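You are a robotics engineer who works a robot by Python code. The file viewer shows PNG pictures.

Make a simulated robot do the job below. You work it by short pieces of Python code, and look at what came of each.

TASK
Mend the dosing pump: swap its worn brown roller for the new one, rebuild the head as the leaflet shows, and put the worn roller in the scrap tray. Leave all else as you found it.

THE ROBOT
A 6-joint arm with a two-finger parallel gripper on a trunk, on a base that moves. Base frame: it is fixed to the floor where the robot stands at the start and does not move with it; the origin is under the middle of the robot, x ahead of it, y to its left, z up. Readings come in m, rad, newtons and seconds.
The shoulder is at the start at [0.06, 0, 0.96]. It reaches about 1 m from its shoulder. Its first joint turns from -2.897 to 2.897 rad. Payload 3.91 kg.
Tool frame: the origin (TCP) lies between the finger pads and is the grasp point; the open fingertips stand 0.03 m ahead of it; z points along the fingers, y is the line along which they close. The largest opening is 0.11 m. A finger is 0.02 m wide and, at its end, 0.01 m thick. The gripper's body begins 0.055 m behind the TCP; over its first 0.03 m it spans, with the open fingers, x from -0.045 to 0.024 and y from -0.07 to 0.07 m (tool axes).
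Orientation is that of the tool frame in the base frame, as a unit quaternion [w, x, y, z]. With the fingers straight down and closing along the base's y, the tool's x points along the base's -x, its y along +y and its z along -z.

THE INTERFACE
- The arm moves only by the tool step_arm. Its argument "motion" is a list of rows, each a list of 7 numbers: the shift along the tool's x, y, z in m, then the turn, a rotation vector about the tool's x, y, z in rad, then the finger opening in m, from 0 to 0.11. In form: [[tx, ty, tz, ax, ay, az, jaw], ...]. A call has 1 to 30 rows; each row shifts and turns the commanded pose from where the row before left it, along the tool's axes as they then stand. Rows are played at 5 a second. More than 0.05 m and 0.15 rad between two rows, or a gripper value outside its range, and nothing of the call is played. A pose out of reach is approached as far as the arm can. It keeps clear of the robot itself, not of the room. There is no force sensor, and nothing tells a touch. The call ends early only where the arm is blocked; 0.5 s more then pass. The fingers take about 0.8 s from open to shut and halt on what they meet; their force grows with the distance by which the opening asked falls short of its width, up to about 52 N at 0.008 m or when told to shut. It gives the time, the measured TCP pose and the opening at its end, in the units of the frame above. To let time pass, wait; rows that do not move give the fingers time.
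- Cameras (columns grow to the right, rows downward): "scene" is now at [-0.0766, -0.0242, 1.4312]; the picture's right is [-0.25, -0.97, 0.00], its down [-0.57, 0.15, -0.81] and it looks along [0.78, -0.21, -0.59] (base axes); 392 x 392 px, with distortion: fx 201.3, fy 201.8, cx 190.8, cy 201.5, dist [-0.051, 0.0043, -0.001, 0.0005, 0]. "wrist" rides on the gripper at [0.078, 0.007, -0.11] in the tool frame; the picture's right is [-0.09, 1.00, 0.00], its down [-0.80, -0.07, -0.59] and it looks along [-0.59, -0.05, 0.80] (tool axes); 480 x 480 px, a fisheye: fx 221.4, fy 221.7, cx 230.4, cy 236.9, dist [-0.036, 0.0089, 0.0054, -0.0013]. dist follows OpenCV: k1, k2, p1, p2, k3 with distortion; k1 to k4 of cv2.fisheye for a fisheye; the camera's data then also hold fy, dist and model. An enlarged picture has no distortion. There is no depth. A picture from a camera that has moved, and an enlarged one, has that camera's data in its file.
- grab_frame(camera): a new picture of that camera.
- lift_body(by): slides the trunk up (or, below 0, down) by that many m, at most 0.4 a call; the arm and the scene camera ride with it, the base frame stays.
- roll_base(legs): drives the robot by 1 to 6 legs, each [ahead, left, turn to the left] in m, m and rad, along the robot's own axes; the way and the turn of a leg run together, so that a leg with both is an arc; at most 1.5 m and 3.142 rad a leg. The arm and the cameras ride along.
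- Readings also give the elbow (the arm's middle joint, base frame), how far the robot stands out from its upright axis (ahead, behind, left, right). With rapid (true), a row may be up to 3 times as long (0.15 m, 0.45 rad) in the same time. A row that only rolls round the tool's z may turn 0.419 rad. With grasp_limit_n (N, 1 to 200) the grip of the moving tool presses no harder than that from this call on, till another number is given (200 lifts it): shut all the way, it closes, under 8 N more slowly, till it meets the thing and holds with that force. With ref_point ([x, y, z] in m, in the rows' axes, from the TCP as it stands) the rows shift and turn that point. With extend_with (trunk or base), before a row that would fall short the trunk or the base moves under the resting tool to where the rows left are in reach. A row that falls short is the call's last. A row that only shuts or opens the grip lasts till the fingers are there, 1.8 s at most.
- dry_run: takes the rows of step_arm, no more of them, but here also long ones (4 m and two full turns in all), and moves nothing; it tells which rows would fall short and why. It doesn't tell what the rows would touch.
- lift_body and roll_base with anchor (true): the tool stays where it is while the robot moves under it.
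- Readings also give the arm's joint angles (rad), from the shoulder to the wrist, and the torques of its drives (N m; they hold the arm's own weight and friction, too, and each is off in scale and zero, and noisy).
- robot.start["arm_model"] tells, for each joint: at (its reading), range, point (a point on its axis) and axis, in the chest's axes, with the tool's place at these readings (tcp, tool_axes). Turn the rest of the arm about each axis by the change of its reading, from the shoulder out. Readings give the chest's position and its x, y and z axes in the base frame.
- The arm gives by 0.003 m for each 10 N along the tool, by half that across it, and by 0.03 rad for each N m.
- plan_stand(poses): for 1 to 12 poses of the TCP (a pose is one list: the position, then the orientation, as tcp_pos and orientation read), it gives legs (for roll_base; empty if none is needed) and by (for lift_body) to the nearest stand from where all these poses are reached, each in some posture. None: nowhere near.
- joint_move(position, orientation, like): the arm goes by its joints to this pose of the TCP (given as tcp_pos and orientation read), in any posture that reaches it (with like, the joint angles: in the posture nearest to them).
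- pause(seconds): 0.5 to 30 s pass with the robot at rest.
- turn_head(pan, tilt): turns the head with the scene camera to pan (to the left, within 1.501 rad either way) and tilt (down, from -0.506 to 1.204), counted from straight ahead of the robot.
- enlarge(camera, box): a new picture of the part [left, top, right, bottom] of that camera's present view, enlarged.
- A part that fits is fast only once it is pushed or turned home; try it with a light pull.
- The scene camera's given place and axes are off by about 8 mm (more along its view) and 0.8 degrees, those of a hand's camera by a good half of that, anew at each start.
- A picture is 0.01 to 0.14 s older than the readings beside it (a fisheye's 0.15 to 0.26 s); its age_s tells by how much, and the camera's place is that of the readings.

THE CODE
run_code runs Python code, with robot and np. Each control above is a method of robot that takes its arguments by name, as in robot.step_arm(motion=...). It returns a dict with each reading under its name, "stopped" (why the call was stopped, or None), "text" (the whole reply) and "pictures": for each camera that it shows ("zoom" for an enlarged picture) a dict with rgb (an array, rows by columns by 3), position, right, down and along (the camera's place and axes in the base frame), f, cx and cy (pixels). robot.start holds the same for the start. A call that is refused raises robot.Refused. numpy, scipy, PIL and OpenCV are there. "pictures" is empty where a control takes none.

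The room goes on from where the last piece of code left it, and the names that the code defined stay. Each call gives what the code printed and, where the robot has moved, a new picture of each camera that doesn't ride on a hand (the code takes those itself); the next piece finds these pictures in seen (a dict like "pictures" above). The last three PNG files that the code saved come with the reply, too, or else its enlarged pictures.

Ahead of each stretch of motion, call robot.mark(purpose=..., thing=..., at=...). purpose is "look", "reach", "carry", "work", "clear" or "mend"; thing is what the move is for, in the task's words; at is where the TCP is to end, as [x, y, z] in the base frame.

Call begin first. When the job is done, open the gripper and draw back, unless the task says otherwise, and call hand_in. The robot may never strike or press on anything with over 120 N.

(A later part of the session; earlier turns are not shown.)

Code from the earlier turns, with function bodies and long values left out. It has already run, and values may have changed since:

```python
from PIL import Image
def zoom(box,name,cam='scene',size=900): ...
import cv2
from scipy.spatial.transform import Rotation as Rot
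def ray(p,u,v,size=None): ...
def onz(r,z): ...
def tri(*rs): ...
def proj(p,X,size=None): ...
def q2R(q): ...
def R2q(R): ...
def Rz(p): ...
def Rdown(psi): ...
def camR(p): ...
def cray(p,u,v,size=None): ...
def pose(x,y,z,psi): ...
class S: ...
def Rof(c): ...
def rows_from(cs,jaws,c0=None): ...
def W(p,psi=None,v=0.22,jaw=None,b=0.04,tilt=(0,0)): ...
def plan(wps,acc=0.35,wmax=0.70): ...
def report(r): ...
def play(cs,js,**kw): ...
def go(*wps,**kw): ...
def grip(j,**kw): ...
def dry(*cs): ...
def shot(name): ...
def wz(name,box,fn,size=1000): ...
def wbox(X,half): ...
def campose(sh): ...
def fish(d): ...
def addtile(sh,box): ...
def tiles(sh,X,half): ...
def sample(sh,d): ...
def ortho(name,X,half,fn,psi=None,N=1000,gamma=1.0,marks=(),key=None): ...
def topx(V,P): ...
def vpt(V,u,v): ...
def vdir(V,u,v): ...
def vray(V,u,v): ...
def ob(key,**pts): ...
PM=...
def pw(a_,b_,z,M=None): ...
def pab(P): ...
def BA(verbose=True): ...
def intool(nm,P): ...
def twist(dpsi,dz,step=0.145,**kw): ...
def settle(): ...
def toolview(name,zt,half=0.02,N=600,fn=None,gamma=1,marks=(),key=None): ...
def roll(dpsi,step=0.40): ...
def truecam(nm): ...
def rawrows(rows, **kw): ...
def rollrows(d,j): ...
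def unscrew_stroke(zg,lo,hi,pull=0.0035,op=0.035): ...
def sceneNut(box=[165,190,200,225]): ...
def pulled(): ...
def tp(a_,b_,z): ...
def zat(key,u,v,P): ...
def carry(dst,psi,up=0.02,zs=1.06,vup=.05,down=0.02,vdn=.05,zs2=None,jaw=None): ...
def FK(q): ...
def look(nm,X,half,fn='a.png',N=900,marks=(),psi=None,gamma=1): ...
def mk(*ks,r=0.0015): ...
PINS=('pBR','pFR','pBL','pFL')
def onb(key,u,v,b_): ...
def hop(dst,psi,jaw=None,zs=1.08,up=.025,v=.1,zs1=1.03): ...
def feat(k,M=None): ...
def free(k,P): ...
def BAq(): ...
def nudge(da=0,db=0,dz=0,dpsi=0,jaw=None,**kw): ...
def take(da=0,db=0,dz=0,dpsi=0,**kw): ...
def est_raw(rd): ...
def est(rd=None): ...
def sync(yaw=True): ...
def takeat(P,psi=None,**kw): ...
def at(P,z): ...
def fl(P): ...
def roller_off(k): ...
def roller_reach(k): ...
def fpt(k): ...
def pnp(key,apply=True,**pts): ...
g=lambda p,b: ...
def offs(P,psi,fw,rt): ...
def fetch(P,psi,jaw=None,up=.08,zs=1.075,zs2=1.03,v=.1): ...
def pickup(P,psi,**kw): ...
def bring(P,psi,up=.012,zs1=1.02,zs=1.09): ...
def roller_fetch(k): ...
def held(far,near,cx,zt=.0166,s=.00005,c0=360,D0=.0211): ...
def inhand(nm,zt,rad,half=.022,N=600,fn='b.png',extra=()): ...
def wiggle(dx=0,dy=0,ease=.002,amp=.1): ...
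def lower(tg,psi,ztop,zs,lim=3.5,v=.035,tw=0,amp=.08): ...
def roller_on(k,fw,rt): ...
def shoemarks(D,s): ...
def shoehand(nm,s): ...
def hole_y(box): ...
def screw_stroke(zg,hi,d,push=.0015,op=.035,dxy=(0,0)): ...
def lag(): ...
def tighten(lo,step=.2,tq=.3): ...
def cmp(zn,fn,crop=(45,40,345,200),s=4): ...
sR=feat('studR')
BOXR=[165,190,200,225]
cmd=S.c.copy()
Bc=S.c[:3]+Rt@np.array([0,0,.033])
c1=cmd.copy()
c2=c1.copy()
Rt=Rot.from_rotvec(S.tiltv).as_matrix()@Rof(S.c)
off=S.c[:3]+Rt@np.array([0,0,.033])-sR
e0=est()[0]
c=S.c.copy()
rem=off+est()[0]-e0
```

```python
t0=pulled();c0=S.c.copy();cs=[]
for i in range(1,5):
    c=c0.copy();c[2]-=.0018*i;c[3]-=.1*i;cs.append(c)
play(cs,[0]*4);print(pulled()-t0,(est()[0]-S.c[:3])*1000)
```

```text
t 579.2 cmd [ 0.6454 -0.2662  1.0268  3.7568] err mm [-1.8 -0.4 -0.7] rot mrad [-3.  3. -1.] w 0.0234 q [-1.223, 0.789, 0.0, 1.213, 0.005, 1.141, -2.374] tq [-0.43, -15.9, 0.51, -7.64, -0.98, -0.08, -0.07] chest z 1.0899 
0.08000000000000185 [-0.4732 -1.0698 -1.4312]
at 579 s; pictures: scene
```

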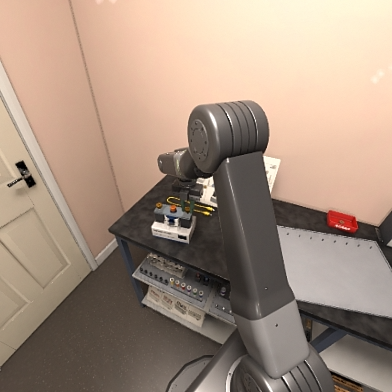

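```python
robot.mark(purpose='work',thing='right thumb nut',at=fl(at(sR,1.02)))
cs=[]
for i in (1,2):
    c=S.c.copy();c[2]-=.003*i;c[3]-=.07*i;cs.append(c)
play(cs,[0,0]);crops=[hole_y(BOXR)]
d=-1.53-S.c[3];report(rawrows(rollrows(d,0.0)));tot=-d;crops.append(hole_y(BOXR))
screw_stroke(1.0228,4.31,5.84);tot+=5.84;crops.append(hole_y(BOXR))
screw_stroke(1.0219,4.31,5.84);tot+=5.84;crops.append(hole_y(BOXR))
assert abs(S.last['joint torques'][6])<.3
screw_stroke(1.0210,4.31,2.9,push=.001);tot+=2.9
if abs(S.last['joint torques'][6])<.3:
    t,done=tighten(-1.54,step=.3,tq=.31);tot+=t
print(tot);crops.append(hole_y(BOXR))
Image.fromarray(np.hstack([cv2.resize(z['rgb'][180:290,200:310],(300,300),interpolation=cv2.INTER_CUBIC) for z in crops])).save('c.png')
```

```text
t 580.0 cmd [ 0.6454 -0.2662  1.0208  3.6168] err mm [-1.2  0.4  1.3] rot mrad [-2. -0.  1.] w 0.0234 q [-1.227, 0.794, 0.0, 1.218, -0.002, 1.129, -2.231] tq [-1.92, -14.94, 0.71, -7.52, -0.48, -0.59, 0.04] chest z 1.09 
t 582.9 cmd [ 0.6454 -0.2662  1.0208 -1.53  ] err mm [-1.2  0.5  1.1] rot mrad [0. 0. 7.] w 0.0234 q [-1.225, 0.792, 0.0, 1.222, 0.0, 1.126, 2.913] tq [-1.96, -15.79, 0.33, -6.57, -0.44, 0.46, 0.05] chest z 1.0898 
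t 591.6 cmd [ 0.6454 -0.2662  1.0213 -1.53  ] err mm [-1.3 -0.9  0.4] rot mrad [-3. -0.  4.] w 0.0246 q [-1.225, 0.792, 0.0, 1.222, 0.0, 1.127, 2.911] tq [-0.31, -15.25, 0.43, -6.5, -0.49, -0.14, 0.02] chest z 1.0899 
t 600.5 cmd [ 0.6454 -0.2662  1.0204 -1.53  ] err mm [-1.   0.3  1. ] rot mrad [-1. -1. -1.] w 0.0231 q [-1.225, 0.792, 0.0, 1.222, -0.002, 1.126, 2.918] tq [-0.04, -15.81, 0.69, -6.05, -0.88, 0.84, 0.02] chest z 1.0899 
t 607.9 cmd [ 0.6454 -0.2662  1.02    1.41  ] err mm [-2.  -1.6  1. ] rot mrad [-3.  0. -1.] w 0.0231 q [-1.225, 0.792, 0.0, 1.223, 0.0, 1.124, -0.023] tq [-1.18, -14.8, 0.48, -8.32, -0.95, -0.87, 0.08] chest z 1.0893 
0.3 tq7 0.18 lag 0.01 w 0.0231
0.6 tq7 0.15 lag 0.006 w 0.0231
0.9 tq7 0.18 lag 0.01 w 0.0231
1.2 tq7 0.27 lag 0.016 w 0.0231
1.5 tq7 0.35 lag 0.016 w 0.0231
21.226839123783158
at 611 s; pictures: scene, c.png
```

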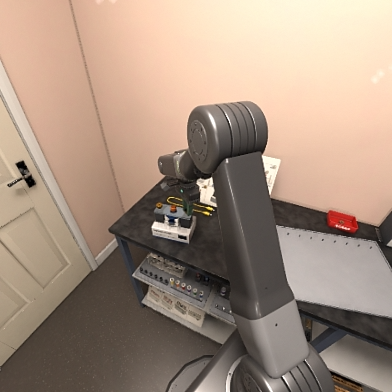

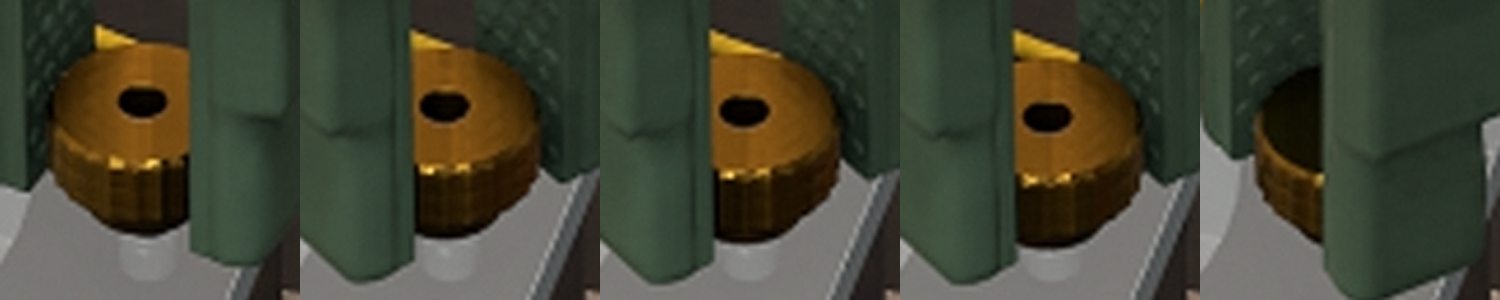

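```python
robot.mark(purpose='clear',thing='dosing pump',at=[0.68,-0.36,1.14])
grip(0.042)
p0=S.c[:3].copy()
go(W(p0+[0,0,.03],v=.1,b=.004),W(at(p0,1.10),b=.04,jaw=.11),W([.68,-.36,1.14],0.0));settle();sync()
zn=robot.enlarge(camera='scene',box=[145,195,201,251])['pictures']['zoom']
cmp(zn,'a.png',crop=(35,40,365,350),s=2.4)
V=look('k1',pw(0,0,PM['znut']),0.09,fn='b.png',N=900,marks=mk('nutR','nutL','cap'))
_=zoom([262,185,382,305],'c.png',size=900)
```

```text
t 611.9 cmd [ 0.6454 -0.2662  1.02   -0.09  ] err mm [-1. -1.  0.] rot mrad [-6.  0. -0.] w 0.0423 q [-1.225, 0.796, 0.0, 1.22, 0.0, 1.129, 1.471] tq [-0.94, -15.46, 0.27, -7.91, -1.0, 0.13, 0.0] chest z 1.0901 
t 614.1 cmd [ 0.68 -0.36  1.14  0.  ] err mm [-1.   0.2  0. ] rot mrad [-2. -2.  4.] w 0.11 q [-1.124, 0.51, 0.0, 1.332, -0.003, 1.3, 1.283] tq [-0.23, -12.2, 0.21, -8.22, -0.97, 0.04, 0.02] chest z 1.09 
sync mm [ 0.1  0.1 -1. ] mrad 4.5
shift (1.1745974717908325, 0.6568795808110366)
at 615 s; pictures: scene, a.png, b.png, c.png
```

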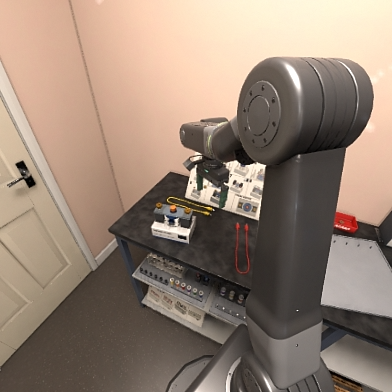

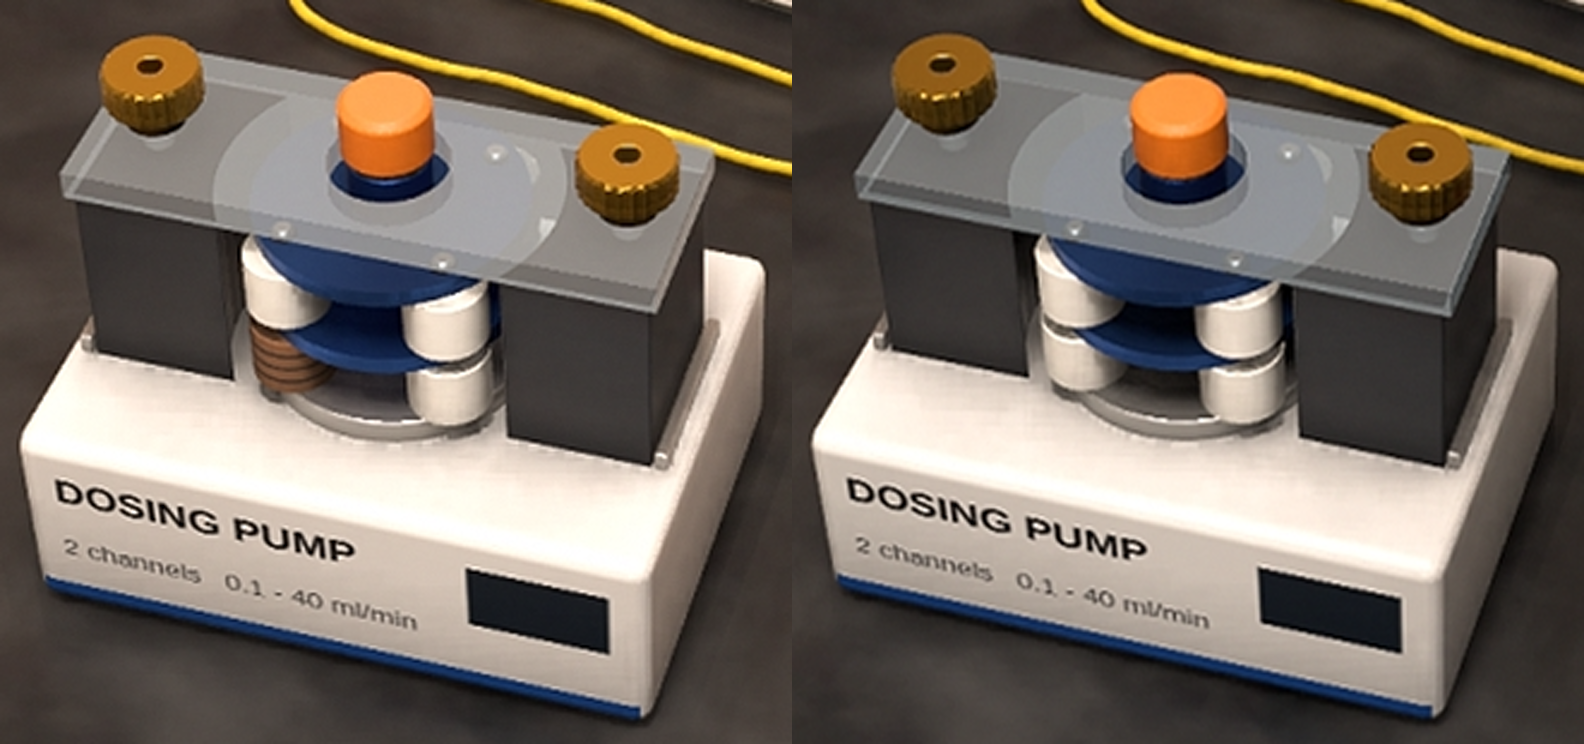

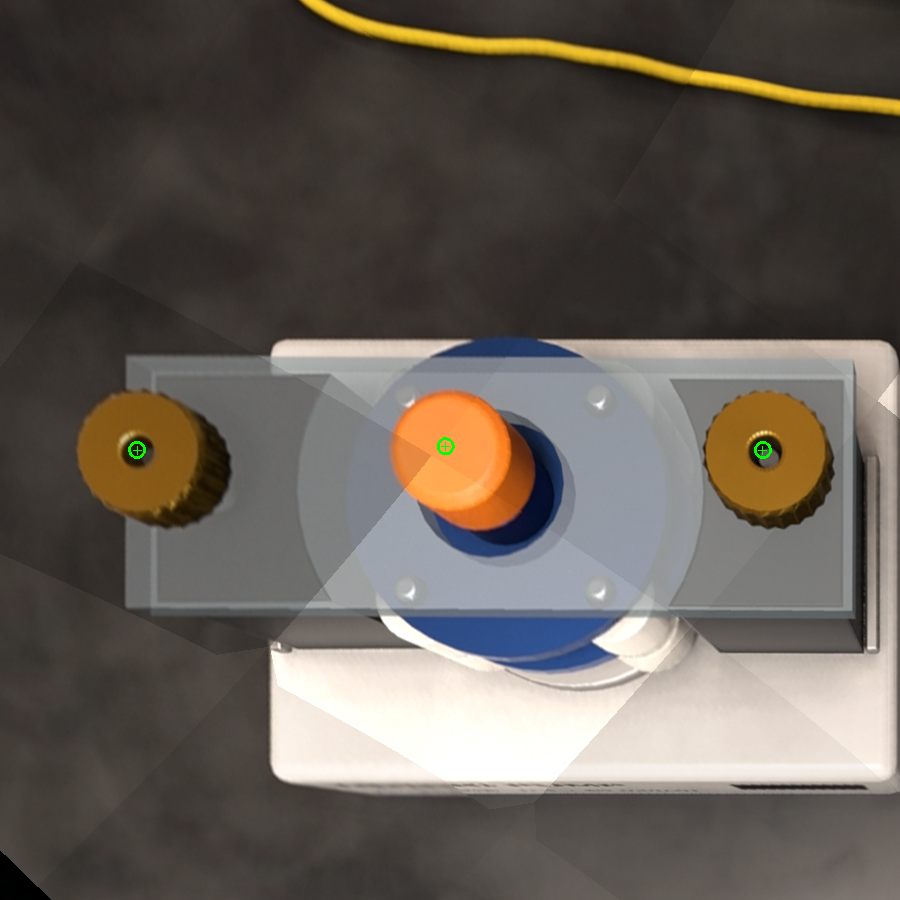

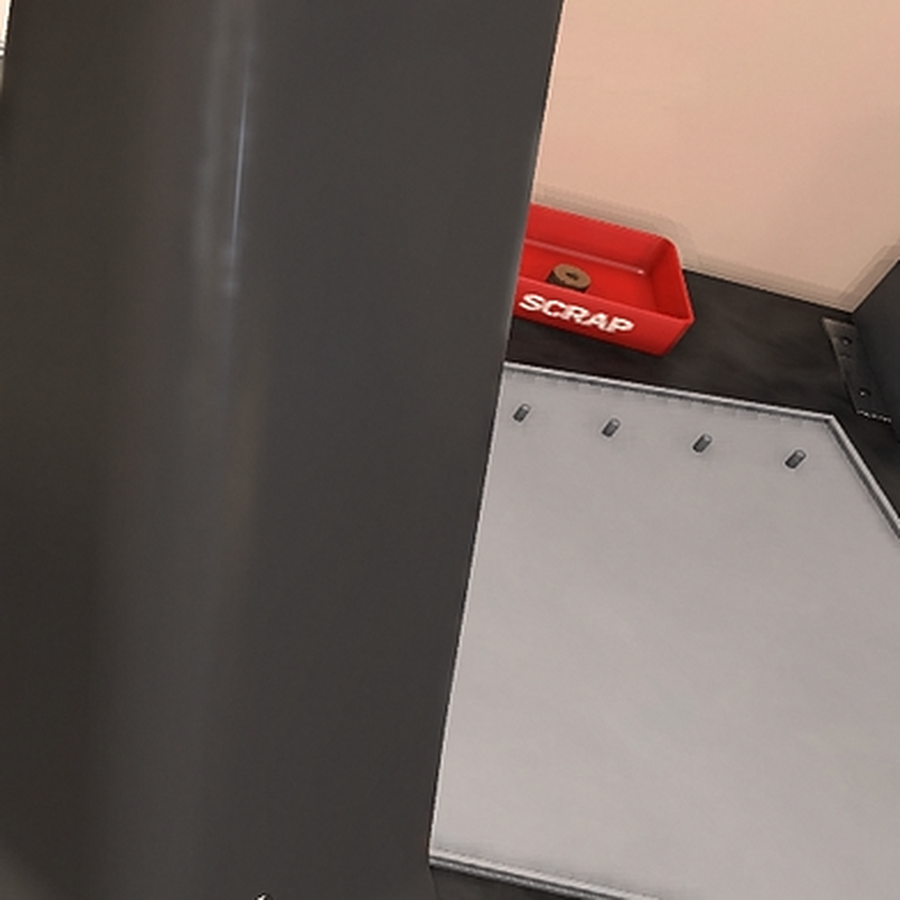

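Request:
hand_in()

```text
Handed in.
```

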